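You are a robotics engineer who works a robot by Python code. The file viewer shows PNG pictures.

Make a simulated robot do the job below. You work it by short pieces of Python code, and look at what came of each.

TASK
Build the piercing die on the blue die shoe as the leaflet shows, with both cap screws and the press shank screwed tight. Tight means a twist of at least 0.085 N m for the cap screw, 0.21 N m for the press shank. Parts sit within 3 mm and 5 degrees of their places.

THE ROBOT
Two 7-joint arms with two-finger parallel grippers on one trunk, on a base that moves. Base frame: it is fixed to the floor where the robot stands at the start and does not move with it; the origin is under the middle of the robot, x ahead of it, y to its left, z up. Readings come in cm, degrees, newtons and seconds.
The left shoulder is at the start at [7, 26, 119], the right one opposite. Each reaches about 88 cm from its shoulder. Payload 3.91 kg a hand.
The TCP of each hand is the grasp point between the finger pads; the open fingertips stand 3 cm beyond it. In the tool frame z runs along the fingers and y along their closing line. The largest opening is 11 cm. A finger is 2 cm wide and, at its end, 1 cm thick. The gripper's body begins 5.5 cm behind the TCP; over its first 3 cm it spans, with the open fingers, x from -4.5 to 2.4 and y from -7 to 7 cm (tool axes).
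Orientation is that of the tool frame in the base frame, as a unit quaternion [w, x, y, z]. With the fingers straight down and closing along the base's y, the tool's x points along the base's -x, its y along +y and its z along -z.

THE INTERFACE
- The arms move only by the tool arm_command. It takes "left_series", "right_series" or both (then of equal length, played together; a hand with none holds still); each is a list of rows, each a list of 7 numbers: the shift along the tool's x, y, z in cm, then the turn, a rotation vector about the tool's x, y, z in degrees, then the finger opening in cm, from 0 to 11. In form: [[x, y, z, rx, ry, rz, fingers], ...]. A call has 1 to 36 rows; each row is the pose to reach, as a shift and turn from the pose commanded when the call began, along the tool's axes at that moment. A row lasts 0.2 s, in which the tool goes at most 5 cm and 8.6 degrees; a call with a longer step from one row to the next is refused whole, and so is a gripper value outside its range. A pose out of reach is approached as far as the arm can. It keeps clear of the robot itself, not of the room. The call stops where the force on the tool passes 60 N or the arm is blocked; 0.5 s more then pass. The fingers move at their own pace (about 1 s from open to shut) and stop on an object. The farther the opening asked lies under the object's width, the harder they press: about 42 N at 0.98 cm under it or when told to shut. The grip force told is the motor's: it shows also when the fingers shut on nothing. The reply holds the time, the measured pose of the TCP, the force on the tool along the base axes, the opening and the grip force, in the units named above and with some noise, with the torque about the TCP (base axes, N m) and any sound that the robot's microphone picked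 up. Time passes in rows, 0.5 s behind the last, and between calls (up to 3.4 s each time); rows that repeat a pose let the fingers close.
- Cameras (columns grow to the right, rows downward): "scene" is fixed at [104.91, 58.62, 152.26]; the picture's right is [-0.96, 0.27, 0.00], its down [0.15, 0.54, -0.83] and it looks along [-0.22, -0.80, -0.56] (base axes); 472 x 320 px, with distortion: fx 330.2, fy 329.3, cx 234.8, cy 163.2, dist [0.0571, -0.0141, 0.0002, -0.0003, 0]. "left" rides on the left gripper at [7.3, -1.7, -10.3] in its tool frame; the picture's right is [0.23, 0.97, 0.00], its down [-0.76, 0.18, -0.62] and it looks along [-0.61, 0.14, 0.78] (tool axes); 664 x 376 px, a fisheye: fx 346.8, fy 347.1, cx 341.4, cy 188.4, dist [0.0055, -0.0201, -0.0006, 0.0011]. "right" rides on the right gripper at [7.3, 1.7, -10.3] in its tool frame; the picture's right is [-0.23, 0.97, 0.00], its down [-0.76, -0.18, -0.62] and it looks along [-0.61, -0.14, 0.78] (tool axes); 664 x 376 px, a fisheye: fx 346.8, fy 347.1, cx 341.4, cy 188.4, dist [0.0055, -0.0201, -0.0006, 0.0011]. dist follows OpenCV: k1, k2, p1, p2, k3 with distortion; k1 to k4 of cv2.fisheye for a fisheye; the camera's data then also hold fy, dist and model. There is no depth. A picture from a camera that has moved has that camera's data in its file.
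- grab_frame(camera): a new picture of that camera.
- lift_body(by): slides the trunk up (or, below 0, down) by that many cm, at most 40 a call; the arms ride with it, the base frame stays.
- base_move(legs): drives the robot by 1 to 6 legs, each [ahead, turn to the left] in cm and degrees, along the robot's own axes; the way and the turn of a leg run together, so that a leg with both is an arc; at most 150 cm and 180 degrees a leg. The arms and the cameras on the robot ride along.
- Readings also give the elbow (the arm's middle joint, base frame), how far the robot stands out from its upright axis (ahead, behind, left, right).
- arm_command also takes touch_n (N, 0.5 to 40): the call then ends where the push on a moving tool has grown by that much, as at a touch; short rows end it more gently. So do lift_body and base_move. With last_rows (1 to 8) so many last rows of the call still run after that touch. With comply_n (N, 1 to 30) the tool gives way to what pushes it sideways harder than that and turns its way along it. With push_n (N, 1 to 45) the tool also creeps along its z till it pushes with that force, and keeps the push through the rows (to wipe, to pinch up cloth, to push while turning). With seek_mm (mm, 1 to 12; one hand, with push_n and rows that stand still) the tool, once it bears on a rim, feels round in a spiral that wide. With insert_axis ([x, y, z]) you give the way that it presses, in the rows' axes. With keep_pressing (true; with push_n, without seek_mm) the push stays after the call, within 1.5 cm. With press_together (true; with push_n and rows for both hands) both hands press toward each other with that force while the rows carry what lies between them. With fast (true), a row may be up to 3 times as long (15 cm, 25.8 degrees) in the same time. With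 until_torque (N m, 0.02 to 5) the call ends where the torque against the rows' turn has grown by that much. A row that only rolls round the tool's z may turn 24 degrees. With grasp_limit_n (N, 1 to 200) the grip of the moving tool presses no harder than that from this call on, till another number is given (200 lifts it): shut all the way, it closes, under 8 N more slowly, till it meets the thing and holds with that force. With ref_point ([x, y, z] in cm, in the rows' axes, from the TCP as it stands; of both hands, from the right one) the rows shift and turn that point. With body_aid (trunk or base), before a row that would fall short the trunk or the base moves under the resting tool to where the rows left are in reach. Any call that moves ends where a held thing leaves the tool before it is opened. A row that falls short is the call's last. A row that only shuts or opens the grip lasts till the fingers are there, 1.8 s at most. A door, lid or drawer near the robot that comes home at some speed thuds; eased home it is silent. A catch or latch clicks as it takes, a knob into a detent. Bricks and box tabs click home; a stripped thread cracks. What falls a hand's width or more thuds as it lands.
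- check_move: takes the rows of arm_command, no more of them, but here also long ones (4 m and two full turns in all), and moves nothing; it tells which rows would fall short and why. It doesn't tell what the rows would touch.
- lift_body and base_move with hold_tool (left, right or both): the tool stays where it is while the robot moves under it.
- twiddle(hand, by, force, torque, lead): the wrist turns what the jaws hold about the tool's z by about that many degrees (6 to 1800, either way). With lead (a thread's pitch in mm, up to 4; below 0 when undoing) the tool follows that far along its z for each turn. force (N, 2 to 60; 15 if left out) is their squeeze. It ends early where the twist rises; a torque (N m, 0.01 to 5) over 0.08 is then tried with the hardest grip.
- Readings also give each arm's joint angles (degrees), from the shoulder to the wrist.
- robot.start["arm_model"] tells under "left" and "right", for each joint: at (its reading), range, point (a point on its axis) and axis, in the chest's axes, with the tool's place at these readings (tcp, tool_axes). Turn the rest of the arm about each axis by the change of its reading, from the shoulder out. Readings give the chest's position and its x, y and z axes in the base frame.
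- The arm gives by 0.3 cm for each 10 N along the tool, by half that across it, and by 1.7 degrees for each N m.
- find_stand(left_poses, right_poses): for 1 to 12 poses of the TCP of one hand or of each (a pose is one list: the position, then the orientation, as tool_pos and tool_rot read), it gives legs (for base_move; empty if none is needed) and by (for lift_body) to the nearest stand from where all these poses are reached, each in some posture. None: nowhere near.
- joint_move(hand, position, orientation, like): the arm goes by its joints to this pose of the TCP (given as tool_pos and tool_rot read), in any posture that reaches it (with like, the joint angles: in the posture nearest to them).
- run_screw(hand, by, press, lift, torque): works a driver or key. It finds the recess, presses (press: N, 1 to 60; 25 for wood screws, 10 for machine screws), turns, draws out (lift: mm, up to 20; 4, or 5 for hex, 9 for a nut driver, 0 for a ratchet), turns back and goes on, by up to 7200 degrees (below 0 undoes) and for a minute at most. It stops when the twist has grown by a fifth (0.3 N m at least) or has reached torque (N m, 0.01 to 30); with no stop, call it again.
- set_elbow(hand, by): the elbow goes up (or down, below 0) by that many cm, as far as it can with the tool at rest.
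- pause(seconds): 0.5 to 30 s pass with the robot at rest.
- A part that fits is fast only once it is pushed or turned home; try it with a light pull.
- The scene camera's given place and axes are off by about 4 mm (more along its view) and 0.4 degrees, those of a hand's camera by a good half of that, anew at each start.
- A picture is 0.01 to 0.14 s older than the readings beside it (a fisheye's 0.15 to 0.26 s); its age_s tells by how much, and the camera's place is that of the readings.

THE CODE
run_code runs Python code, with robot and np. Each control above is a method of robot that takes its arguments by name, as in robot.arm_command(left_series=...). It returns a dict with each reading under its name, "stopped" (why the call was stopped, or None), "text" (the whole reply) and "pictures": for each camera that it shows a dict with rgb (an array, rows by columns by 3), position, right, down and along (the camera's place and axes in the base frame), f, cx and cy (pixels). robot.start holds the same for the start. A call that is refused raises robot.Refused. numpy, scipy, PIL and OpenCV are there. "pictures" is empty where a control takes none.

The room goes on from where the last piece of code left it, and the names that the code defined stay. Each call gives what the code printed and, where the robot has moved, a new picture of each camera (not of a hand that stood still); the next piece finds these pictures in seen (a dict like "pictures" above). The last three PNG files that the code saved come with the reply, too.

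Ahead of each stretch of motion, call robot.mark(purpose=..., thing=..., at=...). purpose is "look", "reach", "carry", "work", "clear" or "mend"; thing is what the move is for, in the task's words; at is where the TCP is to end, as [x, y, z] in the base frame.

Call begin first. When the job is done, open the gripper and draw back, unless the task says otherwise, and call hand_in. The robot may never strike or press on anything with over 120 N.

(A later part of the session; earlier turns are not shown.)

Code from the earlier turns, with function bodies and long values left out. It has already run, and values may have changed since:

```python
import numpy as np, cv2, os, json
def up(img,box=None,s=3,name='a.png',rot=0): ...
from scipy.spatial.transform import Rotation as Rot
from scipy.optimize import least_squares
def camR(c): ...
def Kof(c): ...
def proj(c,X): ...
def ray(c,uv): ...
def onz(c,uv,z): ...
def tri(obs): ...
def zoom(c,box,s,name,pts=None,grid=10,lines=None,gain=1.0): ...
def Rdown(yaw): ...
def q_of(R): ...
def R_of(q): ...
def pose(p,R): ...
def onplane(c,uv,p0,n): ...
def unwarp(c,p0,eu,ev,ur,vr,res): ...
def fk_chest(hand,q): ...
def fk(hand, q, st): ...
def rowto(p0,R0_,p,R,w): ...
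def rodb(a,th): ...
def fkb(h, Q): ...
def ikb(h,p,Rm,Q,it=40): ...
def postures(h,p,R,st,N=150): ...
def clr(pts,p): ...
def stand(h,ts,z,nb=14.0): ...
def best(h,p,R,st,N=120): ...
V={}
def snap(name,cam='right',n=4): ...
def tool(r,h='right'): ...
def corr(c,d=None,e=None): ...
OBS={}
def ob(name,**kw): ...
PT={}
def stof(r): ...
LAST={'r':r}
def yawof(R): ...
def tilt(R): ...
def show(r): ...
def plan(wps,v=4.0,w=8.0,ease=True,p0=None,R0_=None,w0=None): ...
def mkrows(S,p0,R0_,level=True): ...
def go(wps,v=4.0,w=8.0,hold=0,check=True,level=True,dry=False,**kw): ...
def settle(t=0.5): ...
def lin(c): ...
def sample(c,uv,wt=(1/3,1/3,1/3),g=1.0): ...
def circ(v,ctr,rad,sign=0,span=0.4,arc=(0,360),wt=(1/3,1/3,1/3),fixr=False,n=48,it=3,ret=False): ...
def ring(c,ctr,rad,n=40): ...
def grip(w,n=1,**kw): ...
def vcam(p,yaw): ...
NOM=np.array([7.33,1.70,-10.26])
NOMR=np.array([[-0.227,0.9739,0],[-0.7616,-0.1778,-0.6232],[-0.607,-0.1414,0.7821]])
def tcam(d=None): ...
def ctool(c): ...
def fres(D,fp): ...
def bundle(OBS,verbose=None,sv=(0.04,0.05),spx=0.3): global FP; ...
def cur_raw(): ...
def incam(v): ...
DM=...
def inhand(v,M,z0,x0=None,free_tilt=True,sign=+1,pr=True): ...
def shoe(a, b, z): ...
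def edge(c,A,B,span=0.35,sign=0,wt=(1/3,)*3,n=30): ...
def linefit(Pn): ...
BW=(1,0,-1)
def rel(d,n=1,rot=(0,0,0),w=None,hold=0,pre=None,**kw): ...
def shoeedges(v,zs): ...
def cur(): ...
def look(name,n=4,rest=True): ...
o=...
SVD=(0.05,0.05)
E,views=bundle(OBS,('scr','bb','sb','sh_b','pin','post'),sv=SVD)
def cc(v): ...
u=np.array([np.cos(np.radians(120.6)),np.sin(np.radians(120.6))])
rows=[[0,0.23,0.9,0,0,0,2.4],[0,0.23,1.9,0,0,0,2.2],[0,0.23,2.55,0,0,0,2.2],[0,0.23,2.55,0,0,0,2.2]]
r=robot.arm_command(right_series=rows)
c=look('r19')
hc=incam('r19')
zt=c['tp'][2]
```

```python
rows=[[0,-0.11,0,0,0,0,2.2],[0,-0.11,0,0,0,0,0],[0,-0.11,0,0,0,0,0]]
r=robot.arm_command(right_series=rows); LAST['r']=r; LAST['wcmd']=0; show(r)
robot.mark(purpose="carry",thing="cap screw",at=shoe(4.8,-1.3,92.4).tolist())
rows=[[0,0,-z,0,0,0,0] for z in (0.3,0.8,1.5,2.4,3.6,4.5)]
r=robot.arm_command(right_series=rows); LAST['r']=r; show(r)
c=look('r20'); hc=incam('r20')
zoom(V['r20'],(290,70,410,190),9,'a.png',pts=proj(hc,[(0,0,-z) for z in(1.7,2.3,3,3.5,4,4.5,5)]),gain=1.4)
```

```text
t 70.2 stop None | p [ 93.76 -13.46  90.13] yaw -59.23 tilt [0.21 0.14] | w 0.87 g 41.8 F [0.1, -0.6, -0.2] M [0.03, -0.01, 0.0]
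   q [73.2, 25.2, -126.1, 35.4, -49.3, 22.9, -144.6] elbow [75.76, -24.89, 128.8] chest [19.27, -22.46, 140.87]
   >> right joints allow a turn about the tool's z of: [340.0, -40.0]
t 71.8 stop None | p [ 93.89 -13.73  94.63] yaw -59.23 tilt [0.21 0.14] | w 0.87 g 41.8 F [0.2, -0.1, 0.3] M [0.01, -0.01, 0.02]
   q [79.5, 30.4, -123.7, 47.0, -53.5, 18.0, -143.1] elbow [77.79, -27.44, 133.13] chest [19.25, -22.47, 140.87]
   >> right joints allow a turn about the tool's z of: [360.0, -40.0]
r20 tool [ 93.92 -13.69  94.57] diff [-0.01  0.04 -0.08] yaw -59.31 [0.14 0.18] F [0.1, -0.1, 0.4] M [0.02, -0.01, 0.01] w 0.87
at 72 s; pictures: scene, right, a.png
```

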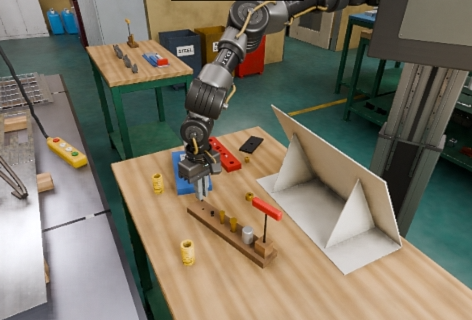

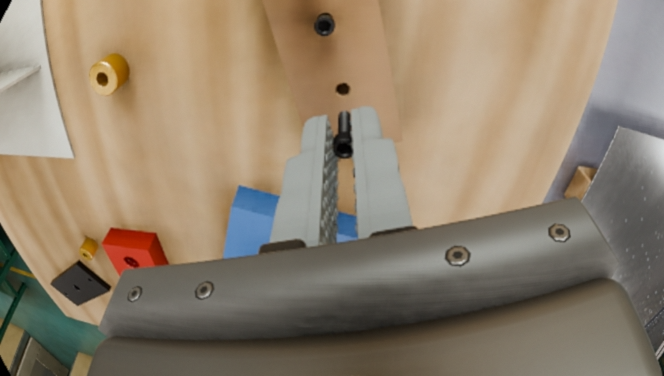

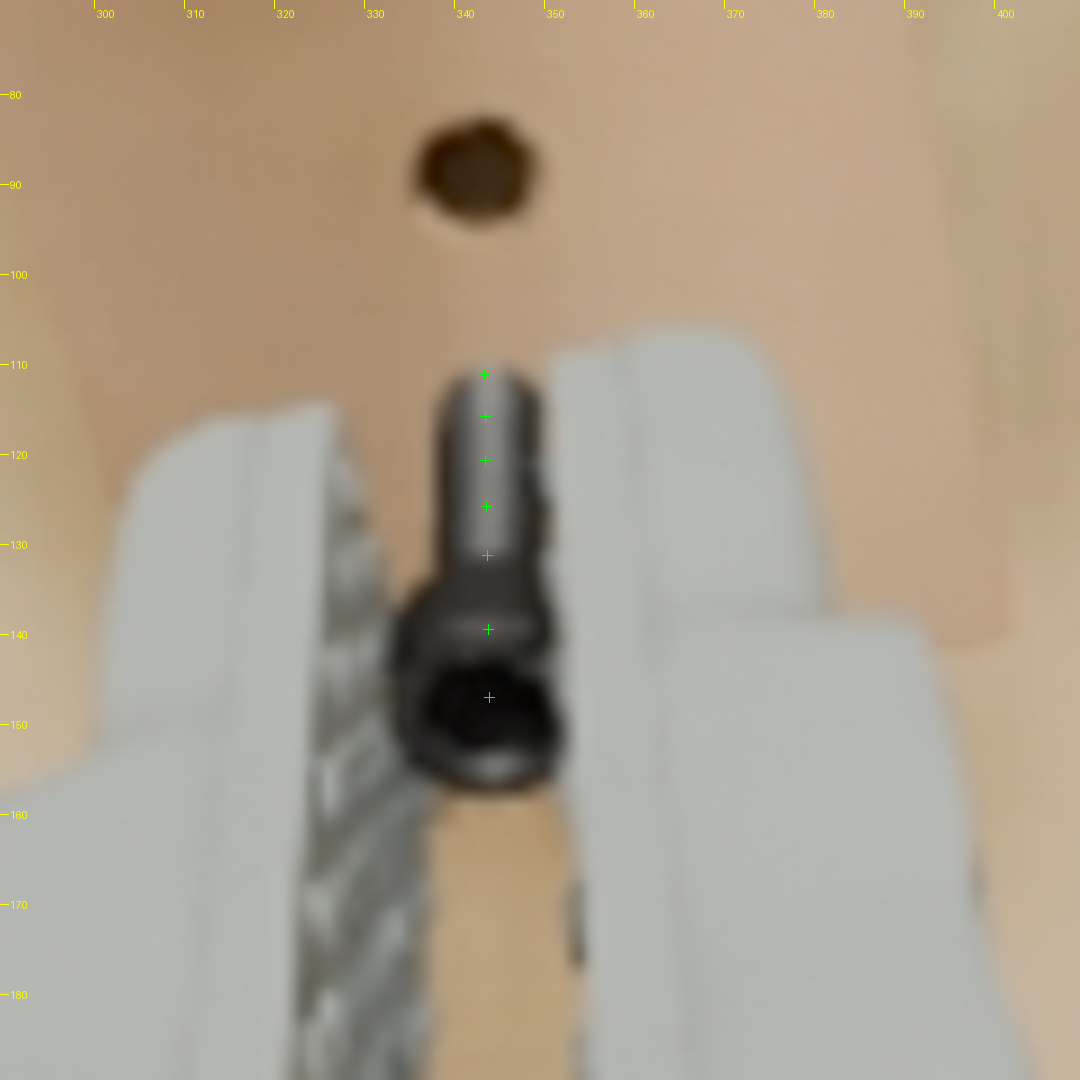

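```python
print('rack hole in hand',onz(hc,(342.7,88.5),86.9-c['tp'][2]))
T=shoe(4.8,-1.3,94.5); print(T,PT['sh_t2'])
go([((93.6,-17,102.3),292,0),((T[0],-27.5,103),270,0),((T[0],T[1],101),267.9,0),(T,267.9,0)],v=3.0,hold=1)
c=look('r21')
def platepose(v,keys,sign=0,pr=True):
    """die plate pose in the hand frame from its visible holes, level in the world"""
    c=V[v]; R=c['tR']; F=np.array([1,-1,-1.]); ctr=R.inv().apply(shoe(0,0,ZP)-c['tp'])*F; ax=R.inv().apply(shoe(1,0,0)-shoe(0,0,0))*F
    up=R.inv().apply([0,0,1.])*F; Rt=Rot.align_vectors([up],[[0,0,1.]])[0]; hc=incam(v)
    x=np.r_[ctr,np.degrees(np.arctan2(ax[1],ax[0]))]; x0=x.copy()
    def W(x,L): return (Rt*Rot.from_euler('z',x[3],degrees=True)).apply(L)+x[:3]
    L=np.array([[DM[k][0],DM[k][1],0] for k in keys])
    for it in range(2):
        O=[circ(hc,p,DM[k][2],sign,0.3) for p,k in zip(W(x,L),keys)]; U=np.array([o[2] for o in O])
        s=least_squares(lambda x:np.r_[((proj(hc,W(x,L))-U)/0.3).ravel(),(x-x0)/[.3,.3,.07,.15]],x,loss='soft_l1'); x=s.x
    if pr: print(v,'plate',np.round(x,3),'prior',np.round(x0,3),'res',(proj(hc,W(x,L))-U).round(1).tolist(),'r',[round(o[1],2) for o in O])
    return lambda a,b,dz=0: W(x,[a,-b,dz])
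ZP=89.1
hc=incam('r21'); F=np.array([1,-1,-1.])
pp=[c['tR'].inv().apply(shoe(m[0],-m[1],ZP)-c['tp'])*F for m in DM.values()]
zoom(V['r21'],(260,40,460,240),6,'a.png',pts=proj(hc,pp),gain=1.2)
```

```text
rack hole in hand [ 0.1  -0.01 -7.67]
[ 92.99 -30.24  94.5 ] [ 92.98 -30.2   87.36]
t 75.0 stop None | p [ 92.98 -30.26  94.52] yaw -91.94 tilt [-0.   -0.16] | w 0.87 g 42.0 F [0.2, -0.3, -0.5] M [-0.03, 0.0, 0.01]
   q [79.3, 55.0, -118.8, 69.1, -52.6, 6.6, -117.9] elbow [78.93, -43.5, 135.17] chest [19.29, -22.5, 140.88]
   >> right joints allow a turn about the tool's z of: [310.0, -60.0]
r21 tool [ 92.94 -30.29  94.56] diff [-0.07 -0.11 -0.01] yaw -91.99 [ 0.   -0.17] F [-0.2, 0.0, 0.3] M [0.0, 0.02, -0.02] w 0.87
at 75 s; pictures: scene, right, a.png
```

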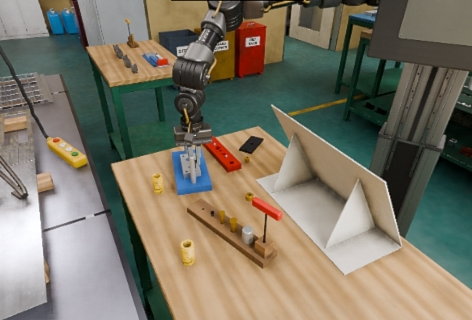

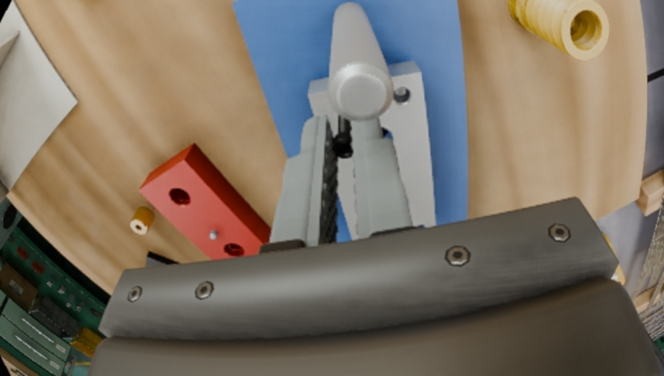

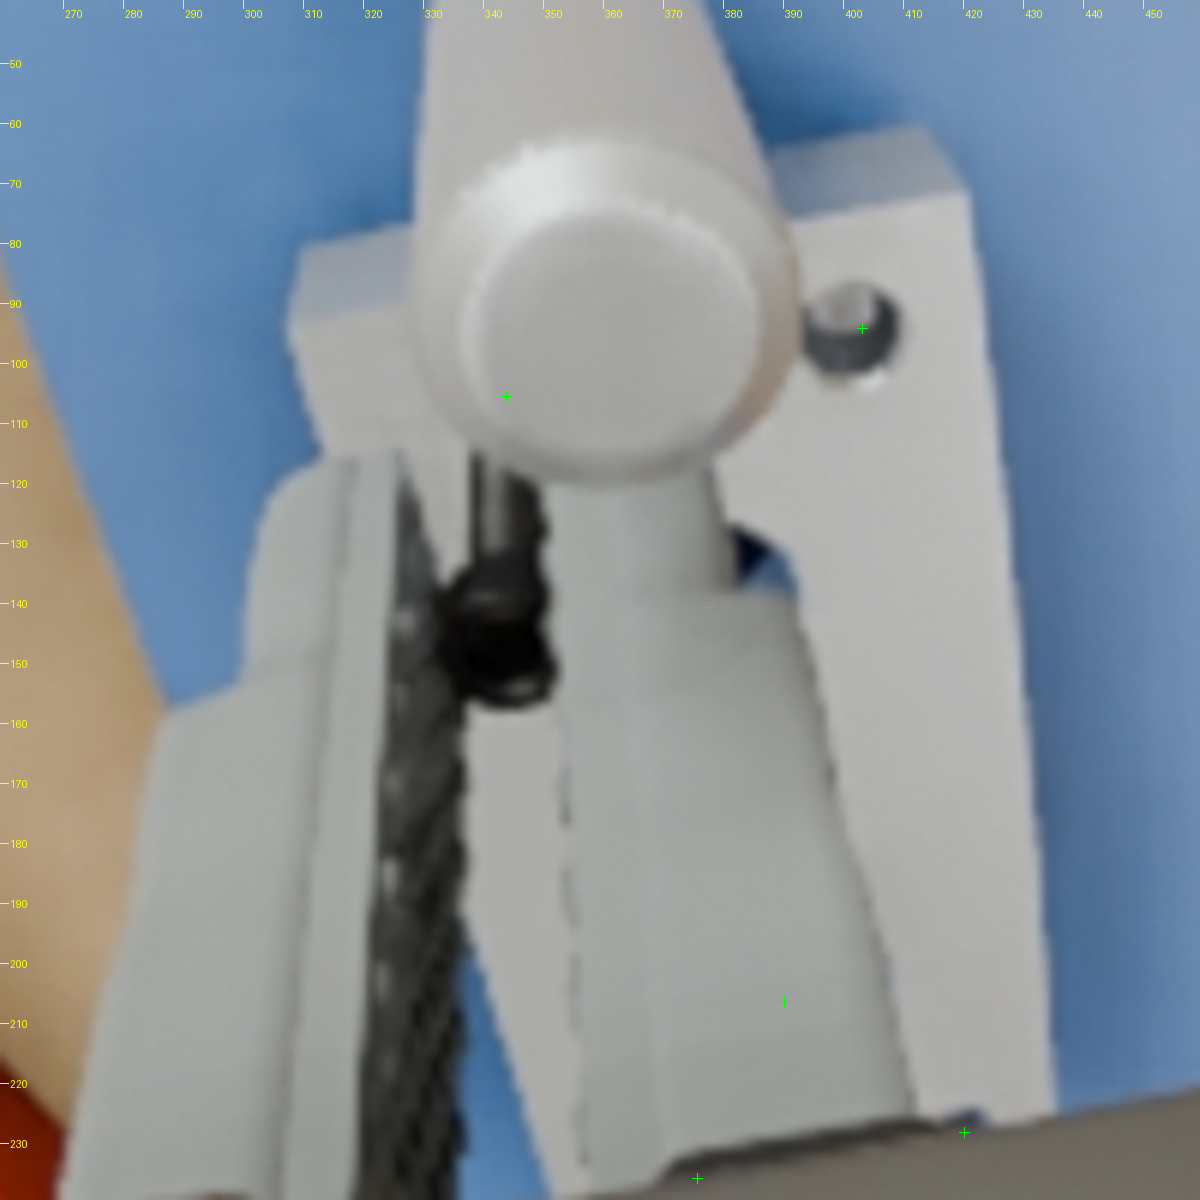

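```python
zt=c['tp'][2]
o=circ(hc,onz(hc,(401.3,94.8),ZP-zt),.42,0,0.3,arc=(0,360)); print('dowel hole',o[:4]); dh=o[0]
o2=circ(hc,onz(hc,(361.5,94.5),97.15-zt),.58,0,0.12); print('post top',o2[:4])
ob('post2top',r21=tuple(o2[2]))
A,B=onz(hc,[(421.5,76),(435,220)],ZP-zt); print('back edge',linefit(edge(hc,A,B,wt=BW,span=.25)))
A,B=onz(hc,[(337.5,195),(350,232)],ZP-zt); print('front edge',linefit(edge(hc,A,B,wt=BW,span=.25,n=10)))
print('corners',onz(hc,[(420.7,71.3),(307.3,93.8)],ZP-zt))
print('screw hole in hand',dh+[0,3.0,0])
o3=circ('r21',PT['sb'],.25,+1,0.5); ob('sb',r21=tuple(o3[2])); print(o3[:4])
zoom(V['r21'],(320,55,430,125),10,'a.png',lines=[ring(hc,o[0],o[1]),ring(hc,o2[0],o2[1])],gain=1.0)
```

```text
dowel hole (array([ 0.07, -2.94, -5.46]), np.float64(0.42263787153661914), array([401.13,  94.49]), np.float64(0.008577249934589581))
post top (array([ 3.96, -1.32,  2.59]), np.float64(0.5671315496840246), array([362.56,  95.59]), np.float64(0.010169534592103124))
back edge (array([-4.06, -4.08, -5.46]), np.float64(179.92427003246848), np.float64(0.011899149477878837))
front edge (array([-7.1 ,  1.6 , -5.46]), np.float64(-179.49977354178236), np.float64(0.011365070584193261))
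corners [[ 1.11 -4.07 -5.46]
 [ 1.13  1.54 -5.46]]
screw hole in hand [ 0.07  0.06 -5.46]
(array([ 73.34, -36.64,  86.82]), np.float64(0.2604534569768445), array([138.06, 227.02]), np.float64(0.009227354398359882))
at 75 s; pictures: a.png
```

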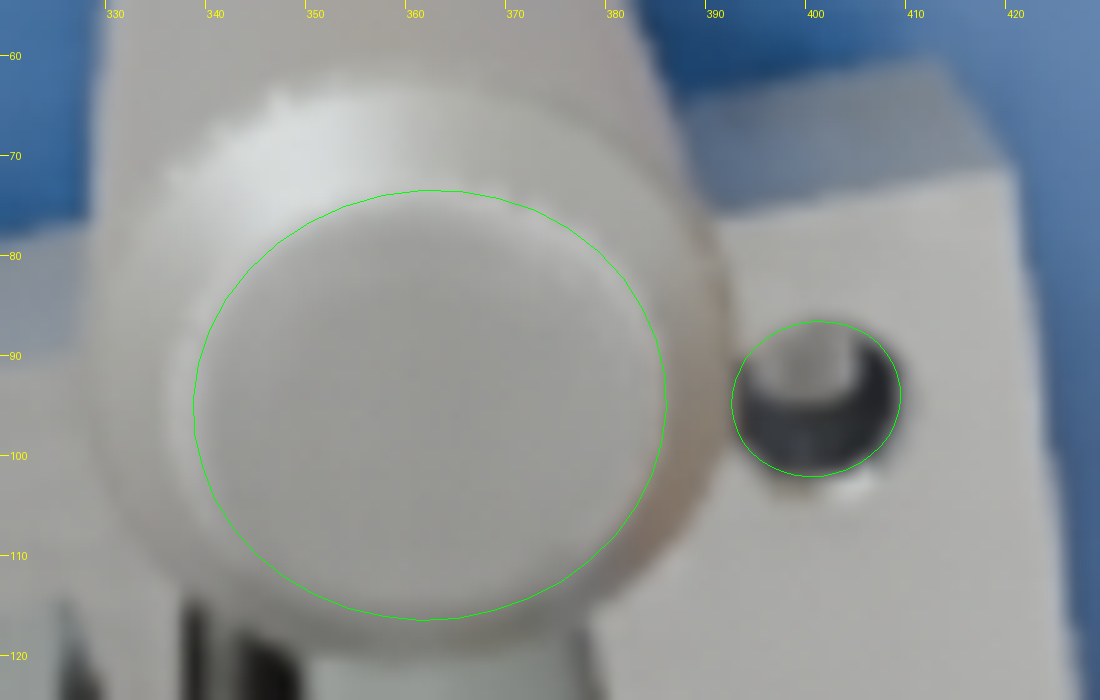

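```python
rows=[[0.05,-0.04,0.15*(i+1),0,0,0,0] for i in range(15)]
r=robot.arm_command(right_series=rows,touch_n=4); LAST['r']=r; show(r)
c=look('r22'); hc=incam('r22')
zoom(V['r22'],(280,60,450,230),7,'a.png',gain=1.3)
```

```text
t 78.8 stop None | p [ 92.86 -30.16  92.25] yaw -91.94 tilt [-0.   -0.16] | w 0.87 g 41.7 F [0.5, 0.4, 0.9] M [-0.02, 0.03, 0.01]
   q [76.1, 53.2, -118.7, 65.8, -50.0, 7.3, -118.3] elbow [78.69, -42.29, 133.33] chest [19.28, -22.46, 140.88]
   >> right joints allow a turn about the tool's z of: [320.0, -60.0]
r22 tool [ 92.92 -30.19  92.27] diff [0.13 0.01 0.04] yaw -92.00 [ 0.   -0.13] F [-0.3, 0.2, -1.4] M [0.01, -0.01, -0.02] w 0.87
at 79 s; pictures: scene, right, a.png
```

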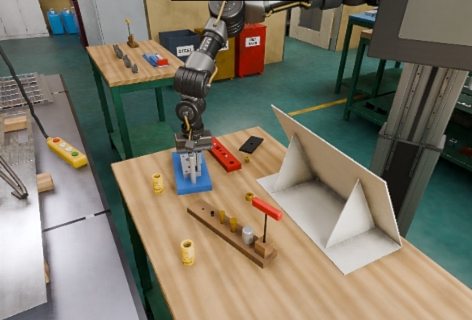

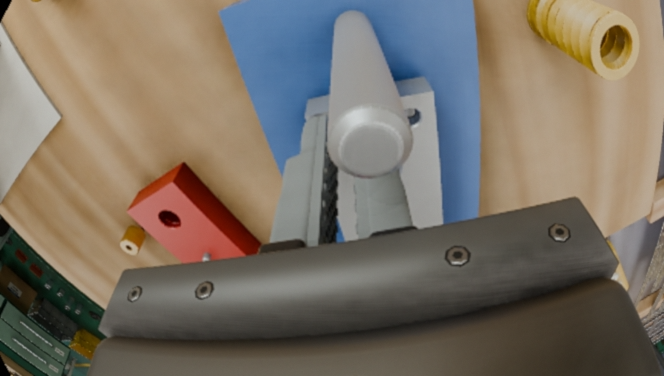

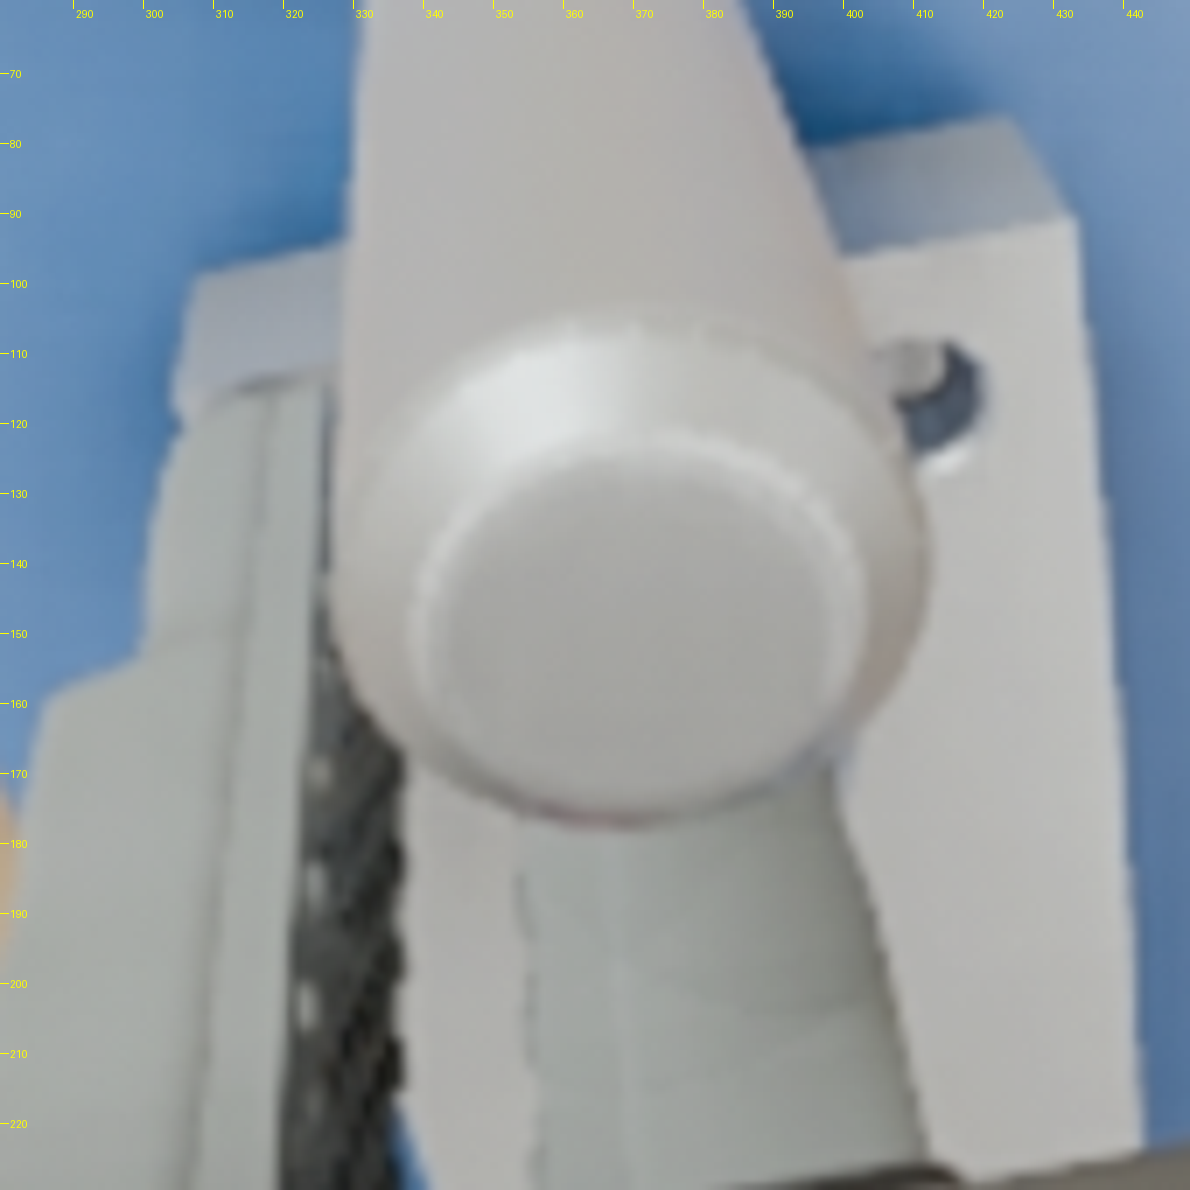

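```python
robot.mark(purpose="clear",thing="cap screw",at=[92.9,-30.2,101.2])
rows=[[0,0,0,0,0,0,2.4]]*2+[[0,0,-z,0,0,0,2.4] for z in (0.7,2,4,6.2,8,9)]
r=robot.arm_command(right_series=rows); LAST['r']=r; LAST['wcmd']=2.4; show(r)
c=look('r23')
zoom(V['r23'],(280,0,450,170),7,'a.png',gain=1.3,pts=proj(corr(c),[shoe(4.8,-1.3,z) for z in(89.1,89.6,90.1,90.6)]))
```

```text
t 81.8 stop None | p [ 92.99 -30.21 101.22] yaw -91.95 tilt [ 0.16 -0.16] | w 2.39 g 0.1 F [0.3, 0.0, -0.4] M [0.0, -0.01, -0.01]
   q [87.9, 59.3, -117.0, 76.5, -61.7, 5.3, -117.0] elbow [78.77, -45.56, 138.68] chest [19.27, -22.47, 140.88]
   >> right joints allow a turn about the tool's z of: [300.0, -60.0]
r23 tool [ 93.06 -30.27 101.17] diff [ 0.15 -0.06  0.  ] yaw -91.98 [ 0.01 -0.14] F [0.2, 0.2, -0.2] M [-0.02, -0.03, 0.02] w 2.39
at 82 s; pictures: scene, right, a.png
```

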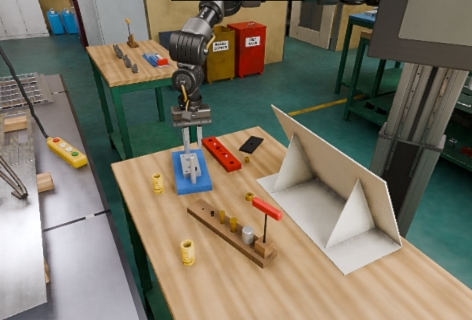

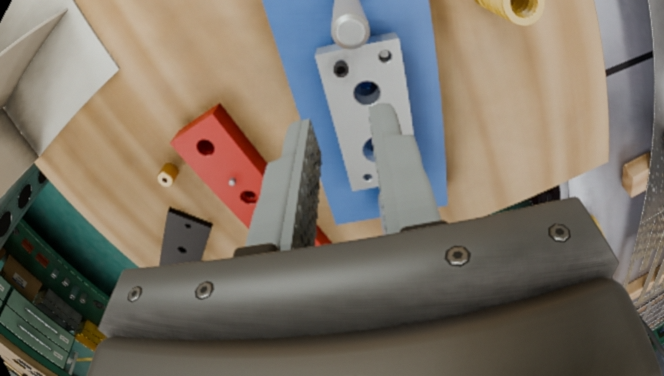

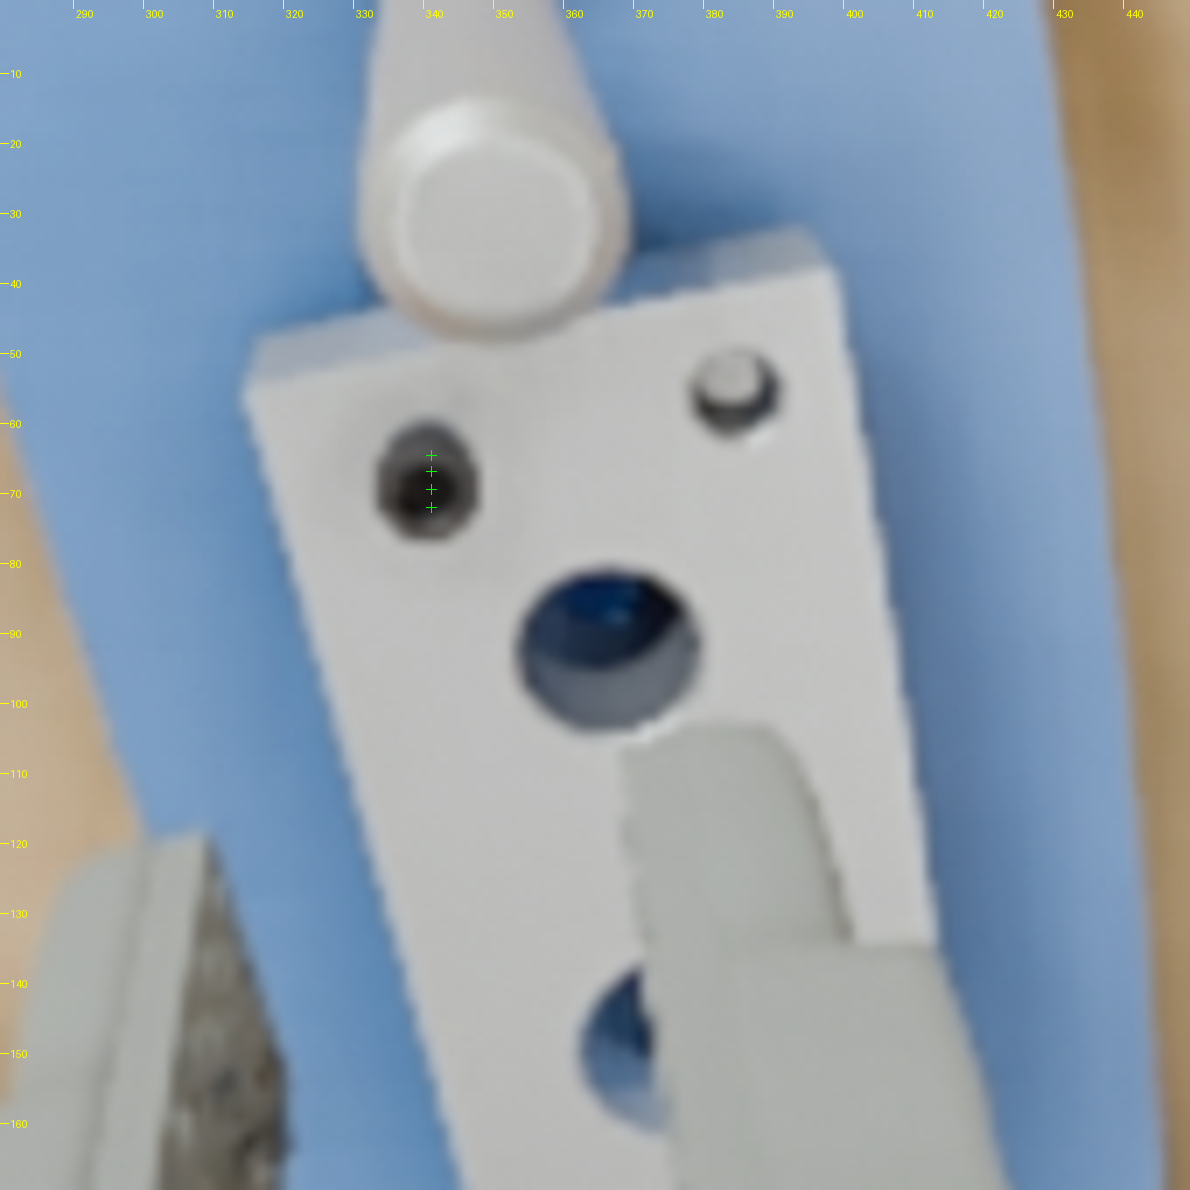

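```python
o2=circ('r23',onz(corr(V['r23']),(350.3,31.5),97.15),.57,0,0.12); print(o2[:4]); ob('post2top',r23=tuple(o2[2]))
ob('scrA',r23=(340.5,69.7))
S2=PT['scr2']
robot.mark(purpose="reach",thing="cap screw",at=[S2[0],S2[1],90.1])
go([((92.4,-21,101.2),286,2.6),((S2[0],S2[1],96.5),300.6,2.6),((S2[0],S2[1],91.9),300.6,2.6)],v=3.0,hold=1)
c=look('r24'); hc=incam('r24'); zt=c['tp'][2]
g=c['tR'].inv().apply(S2-c['tp'])*F
o=circ(hc,g,.28,+1,0.4); o1=circ(hc,o[0],.46,+1,0.25,arc=(100,260)); print('prior',g,'socket',o[:4],'head',o1[:4])
zoom(V['r24'],(280,0,420,170),7,'a.png',gain=1.4,lines=[ring(hc,o[0],o[1]),ring(hc,o1[0],o1[1])],pts=proj(hc,[(0,0,88.4-zt)]))
```

```text
(array([ 94.41, -26.32,  97.15]), np.float64(0.5912736080038915), array([350.31,  32.1 ]), np.float64(0.008236200890295534))
t 85.1 stop None | p [91.68 -9.98 92.06] yaw -59.59 tilt [ 0.04 -0.16] | w 2.56 g 0.1 F [0.1, -0.1, 0.5] M [0.0, -0.02, 0.0]
   q [76.1, 24.1, -123.3, 41.5, -53.2, 18.2, -140.9] elbow [76.01, -23.72, 130.64] chest [19.25, -22.44, 140.88]
   >> right joints allow a turn about the tool's z of: [360.0, -50.0]
r24 tool [91.65 -9.99 92.03] diff [-0.05  0.01 -0.11] yaw -59.58 [ 0.02 -0.17] F [-0.4, 0.0, -1.0] M [-0.04, 0.02, 0.0] w 2.56
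prior [-0.2  -0.09 -3.63] socket (array([-0.2 , -0.08, -3.63]), np.float64(0.28868861124924744), array([346.12, 127.79]), np.float64(0.012138734454138163)) head (array([-0.22, -0.06, -3.63]), np.float64(0.47031264646831494), array([345.82, 128.39]), np.float64(0.0038011554482166587))
at 86 s; pictures: scene, right, a.png
```

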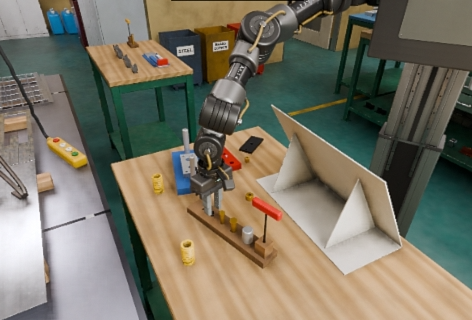

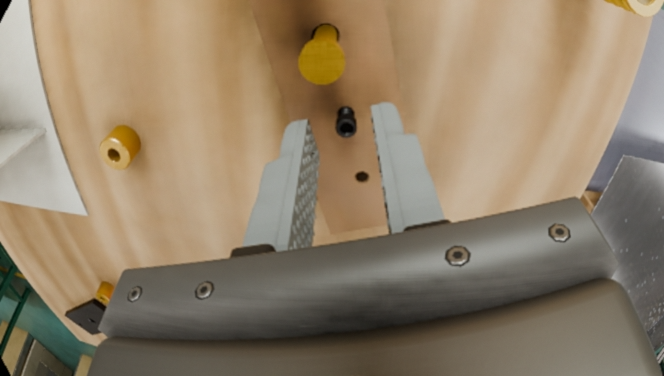

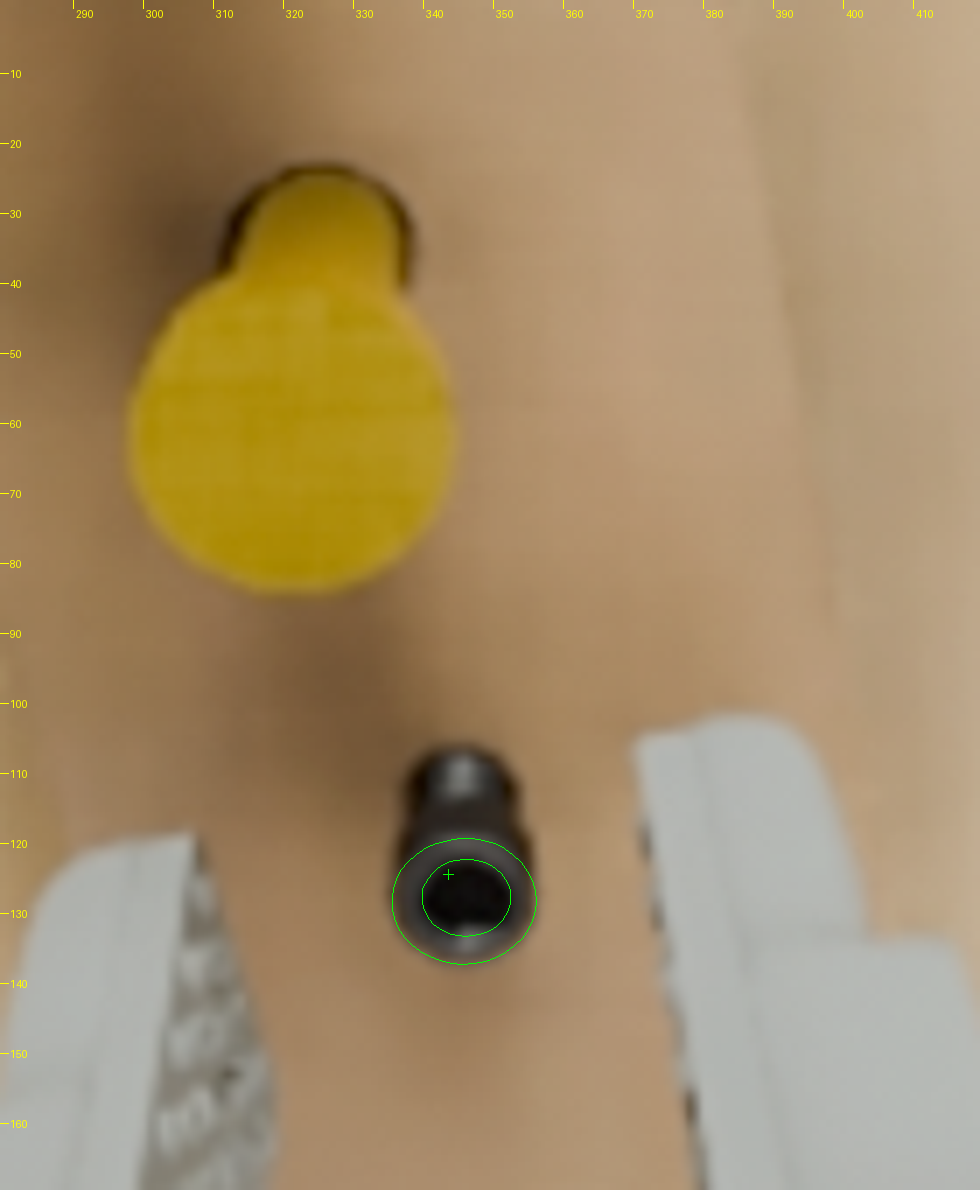

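```python
ob('scr2',r24=tuple(o[2])); o=circ('r24',onz(corr(c),(321.5,61.5),90.8),.75,0,0.2,wt=(0,0,1),arc=(180,420)); print(o[:4]); ob('pu_small',r24=tuple(o[2]))
o=circ('r24',PT['bb'],.49,+1,0.35); ob('bb',r24=tuple(o[2]))
rows=[[-0.19,0.04,z,0,0,0,w] for z,w in ((0.7,2.2),(1.5,2.2),(1.9,2.2),(1.9,2.2),(1.9,0),(1.9,0))]
r=robot.arm_command(right_series=rows); LAST['r']=r; LAST['wcmd']=0; show(r)
T=shoe(-4.8,-1.3,94.5)
robot.mark(purpose="carry",thing="cap screw",at=shoe(-4.8,-1.3,92.4).tolist())
rows=[[0,0,-z,0,0,0,0] for z in (0.3,0.8,1.5,2.4,3.6,4.5)]
r=robot.arm_command(right_series=rows); LAST['r']=r; show(r)
if r['right_width']>0.5:
    go([((91.6,-15,102.3),293,0),((92,-29,103),274,0),((T[0],T[1]+1,101),267.9,0),((T[0],T[1],98),267.9,0),(T,267.9,0)],v=3.0,hold=1)
    c=look('r25'); hc=incam('r25')
    pp=[c['tR'].inv().apply(shoe(m[0],-m[1],ZP)-c['tp'])*F for m in DM.values()]
    zoom(V['r25'],(270,0,450,180),6.5,'a.png',pts=proj(hc,pp),gain=1.2)
```

```text
(array([89.78, -6.63, 90.8 ]), np.float64(0.7813045277689211), array([321.34,  62.03]), np.float64(0.010235558717612846))
t 87.4 stop None | p [ 91.76 -10.28  90.1 ] yaw -59.59 tilt [-0.01 -0.26] | w 0.89 g 41.1 F [1.2, 0.5, 0.0] M [0.02, -0.01, 0.01]
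   q [73.4, 21.9, -124.9, 35.8, -51.2, 21.0, -141.8] elbow [74.79, -22.83, 129.17] chest [19.27, -22.44, 140.88]
   >> right joints allow a turn about the tool's z of: [340.0, -50.0]
t 89.1 stop None | p [ 91.92 -10.13  94.62] yaw -59.75 tilt [-0.01 -0.26] | w 0.89 g 42.2 F [0.7, 0.5, -0.3] M [0.02, 0.0, 0.01]
   q [79.5, 26.8, -122.3, 47.2, -55.4, 16.4, -139.9] elbow [77.05, -25.03, 132.83] chest [19.27, -22.47, 140.88]
   >> right joints allow a turn about the tool's z of: [360.0, -50.0]
t 92.7 stop None | p [ 92.69 -39.81  94.4 ] yaw -91.62 tilt [-0.24  0.25] | w 0.89 g 42.3 F [-0.1, 0.0, 0.0] M [-0.01, 0.01, 0.0]
   q [78.3, 65.8, -120.0, 71.7, -49.6, 7.4, -126.4] elbow [77.29, -50.38, 135.5] chest [19.24, -22.49, 140.84]
   >> right joints allow a turn about the tool's z of: [310.0, -50.0]
r25 tool [ 92.72 -39.85  94.41] diff [ 0.02 -0.11  0.  ] yaw -91.67 [-0.19  0.17] F [0.4, -0.7, -0.4] M [-0.02, 0.0, -0.03] w 0.89
at 93 s; pictures: scene, right, a.png
```

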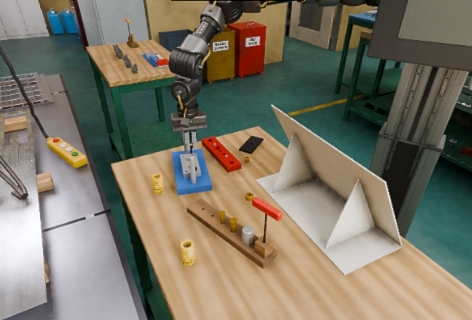

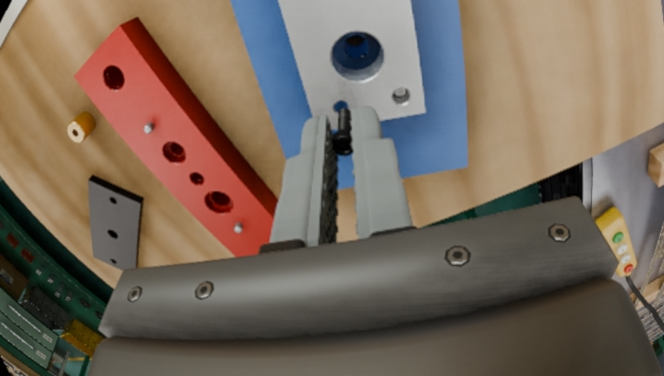

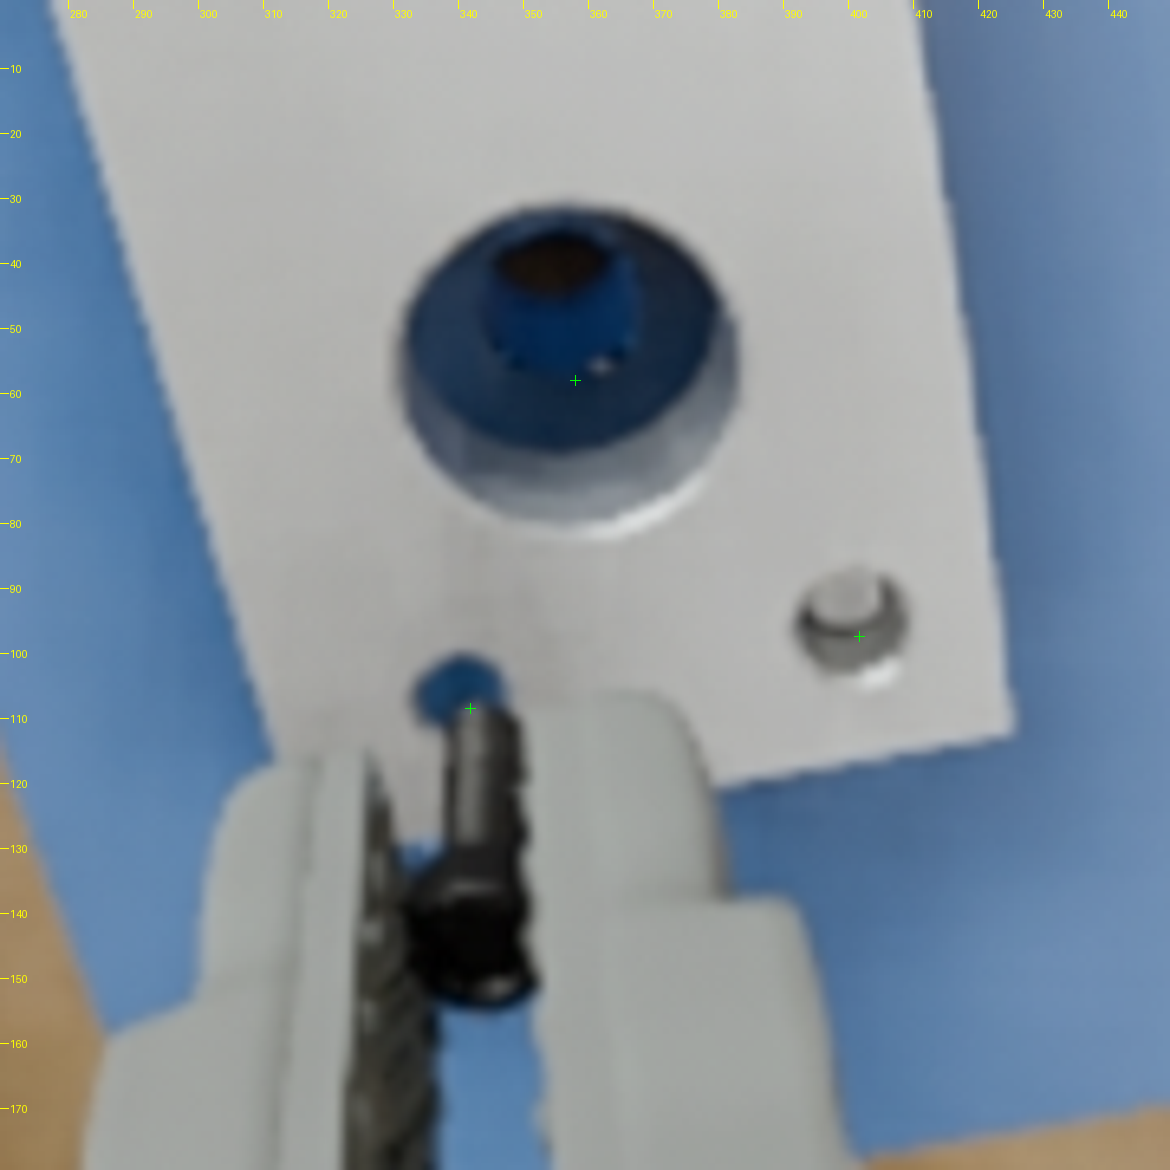

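```python
W=platepose('r25',['die_big','die_d2']); h=W(-4.8,-1.3); print(h,onz(hc,(340.3,106),ZP-c['tp'][2]))
dx=h[0]-0.10; dy=-h[1]*0.9
print(dx,dy)
rows=[[dx,dy,0.15*(i+1),0,0,0,0] for i in range(14)]
r=robot.arm_command(right_series=rows,touch_n=4); LAST['r']=r; show(r)
c=look('r26')
zoom(V['r26'],(280,60,450,230),7,'a.png',gain=1.3)
```

```text
r25 plate [ 4.9  -1.24 -5.37 -0.41] prior [ 4.8  -1.27 -5.32 -0.43] res [[-0.1, -0.2], [0.1, 0.2]] r [np.float64(1.21), np.float64(0.43)]
[ 0.11  0.1  -5.36] [ 0.16  0.11 -5.31]
0.008047009727456172 -0.08609797413760548
t 96.4 stop None | p [ 92.55 -39.77  92.35] yaw -91.62 tilt [-0.32  0.  ] | w 0.89 g 42.1 F [-1.4, -2.5, 0.1] M [-0.06, 0.05, -0.03]
   q [74.8, 63.6, -119.9, 68.7, -46.8, 8.2, -126.1] elbow [77.04, -49.23, 134.45] chest [19.25, -22.49, 140.84]
   >> right joints allow a turn about the tool's z of: [320.0, -50.0]
r26 tool [ 92.6  -39.8   92.31] diff [ 0.09 -0.06 -0.06] yaw -91.65 [-0.28  0.01] F [-1.1, -2.0, 0.0] M [-0.11, 0.04, 0.02] w 0.89
at 97 s; pictures: scene, right, a.png
```

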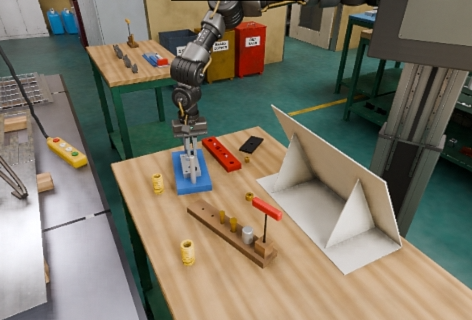

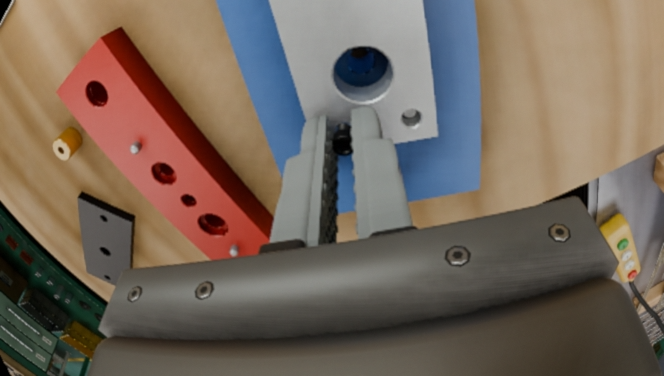

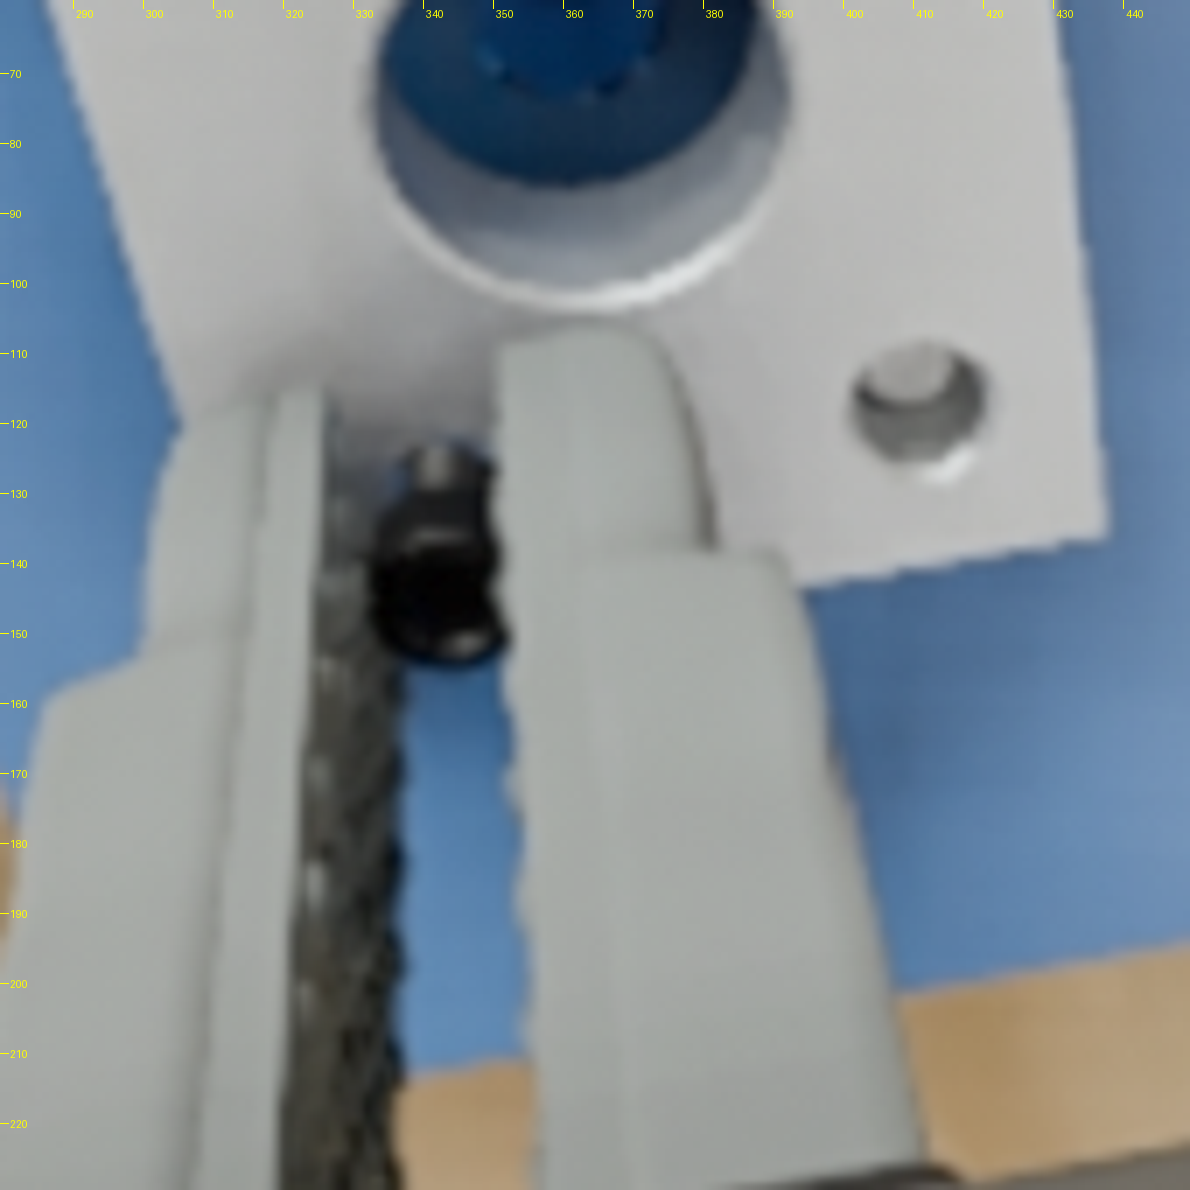

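```python
robot.mark(purpose="clear",thing="cap screw",at=[92.6,-39.8,101.2])
rows=[[0,0,0,0,0,0,2.6]]*2+[[0,0,-z,0,0,0,2.6] for z in (0.7,2,4,6.2,8,9)]
r=robot.arm_command(right_series=rows); LAST['r']=r; LAST['wcmd']=2.6; show(r)
c=look('r27')
zoom(V['r27'],(280,0,450,170),7,'a.png',gain=1.3,pts=proj(corr(c),[shoe(-4.8,-1.3,z) for z in(89.1,89.6,90.1,90.6)]))
for nm,o in [('end1',dict(l3=(292.5,163.7),r3=(622,145),r4=(216,110),s1=(254.5,200.5))),('end2',dict(l3=(354.5,159),r3=(651.3,128.5),r4=(273.5,125.5),s1=(278.7,215.7)))]:
    print(nm,tri([(cc(v),uv) for v,uv in o.items()]))
print(PT['keyhole'])
zoom(V['l3'],(280,95,370,180),12,'b.png')
```

```text
t 99.4 stop None | p [ 92.58 -39.89 101.24] yaw -91.62 tilt [-0.16  0.  ] | w 2.57 g 0.1 F [0.2, 0.5, -0.5] M [0.01, -0.02, -0.01]
   q [90.2, 70.6, -120.7, 79.3, -60.0, 5.7, -126.1] elbow [76.64, -52.64, 139.13] chest [19.29, -22.49, 140.7]
   >> right joints allow a turn about the tool's z of: [300.0, -50.0]
r27 tool [ 92.5  -39.91 101.18] diff [-0.13 -0.05 -0.03] yaw -91.64 [-0.21 -0.03] F [0.6, 0.6, -0.2] M [-0.01, 0.01, 0.01] w 2.57
end1 (array([ 84.25,   2.68, 101.5 ]), [array([ 1.1, -0.1]), array([-0.2, -0. ]), array([ 0.6, -0.5]), array([-0.7, -0.5])])
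end2 (array([ 80.56,   9.14, 101.47]), [array([-0.4, -0. ]), array([-0.1, -0.2]), array([-0.4,  0.6]), array([0.4, 0.1])])
[82.38  5.95 90.68]
at 100 s; pictures: scene, right, a.png, b.png
```

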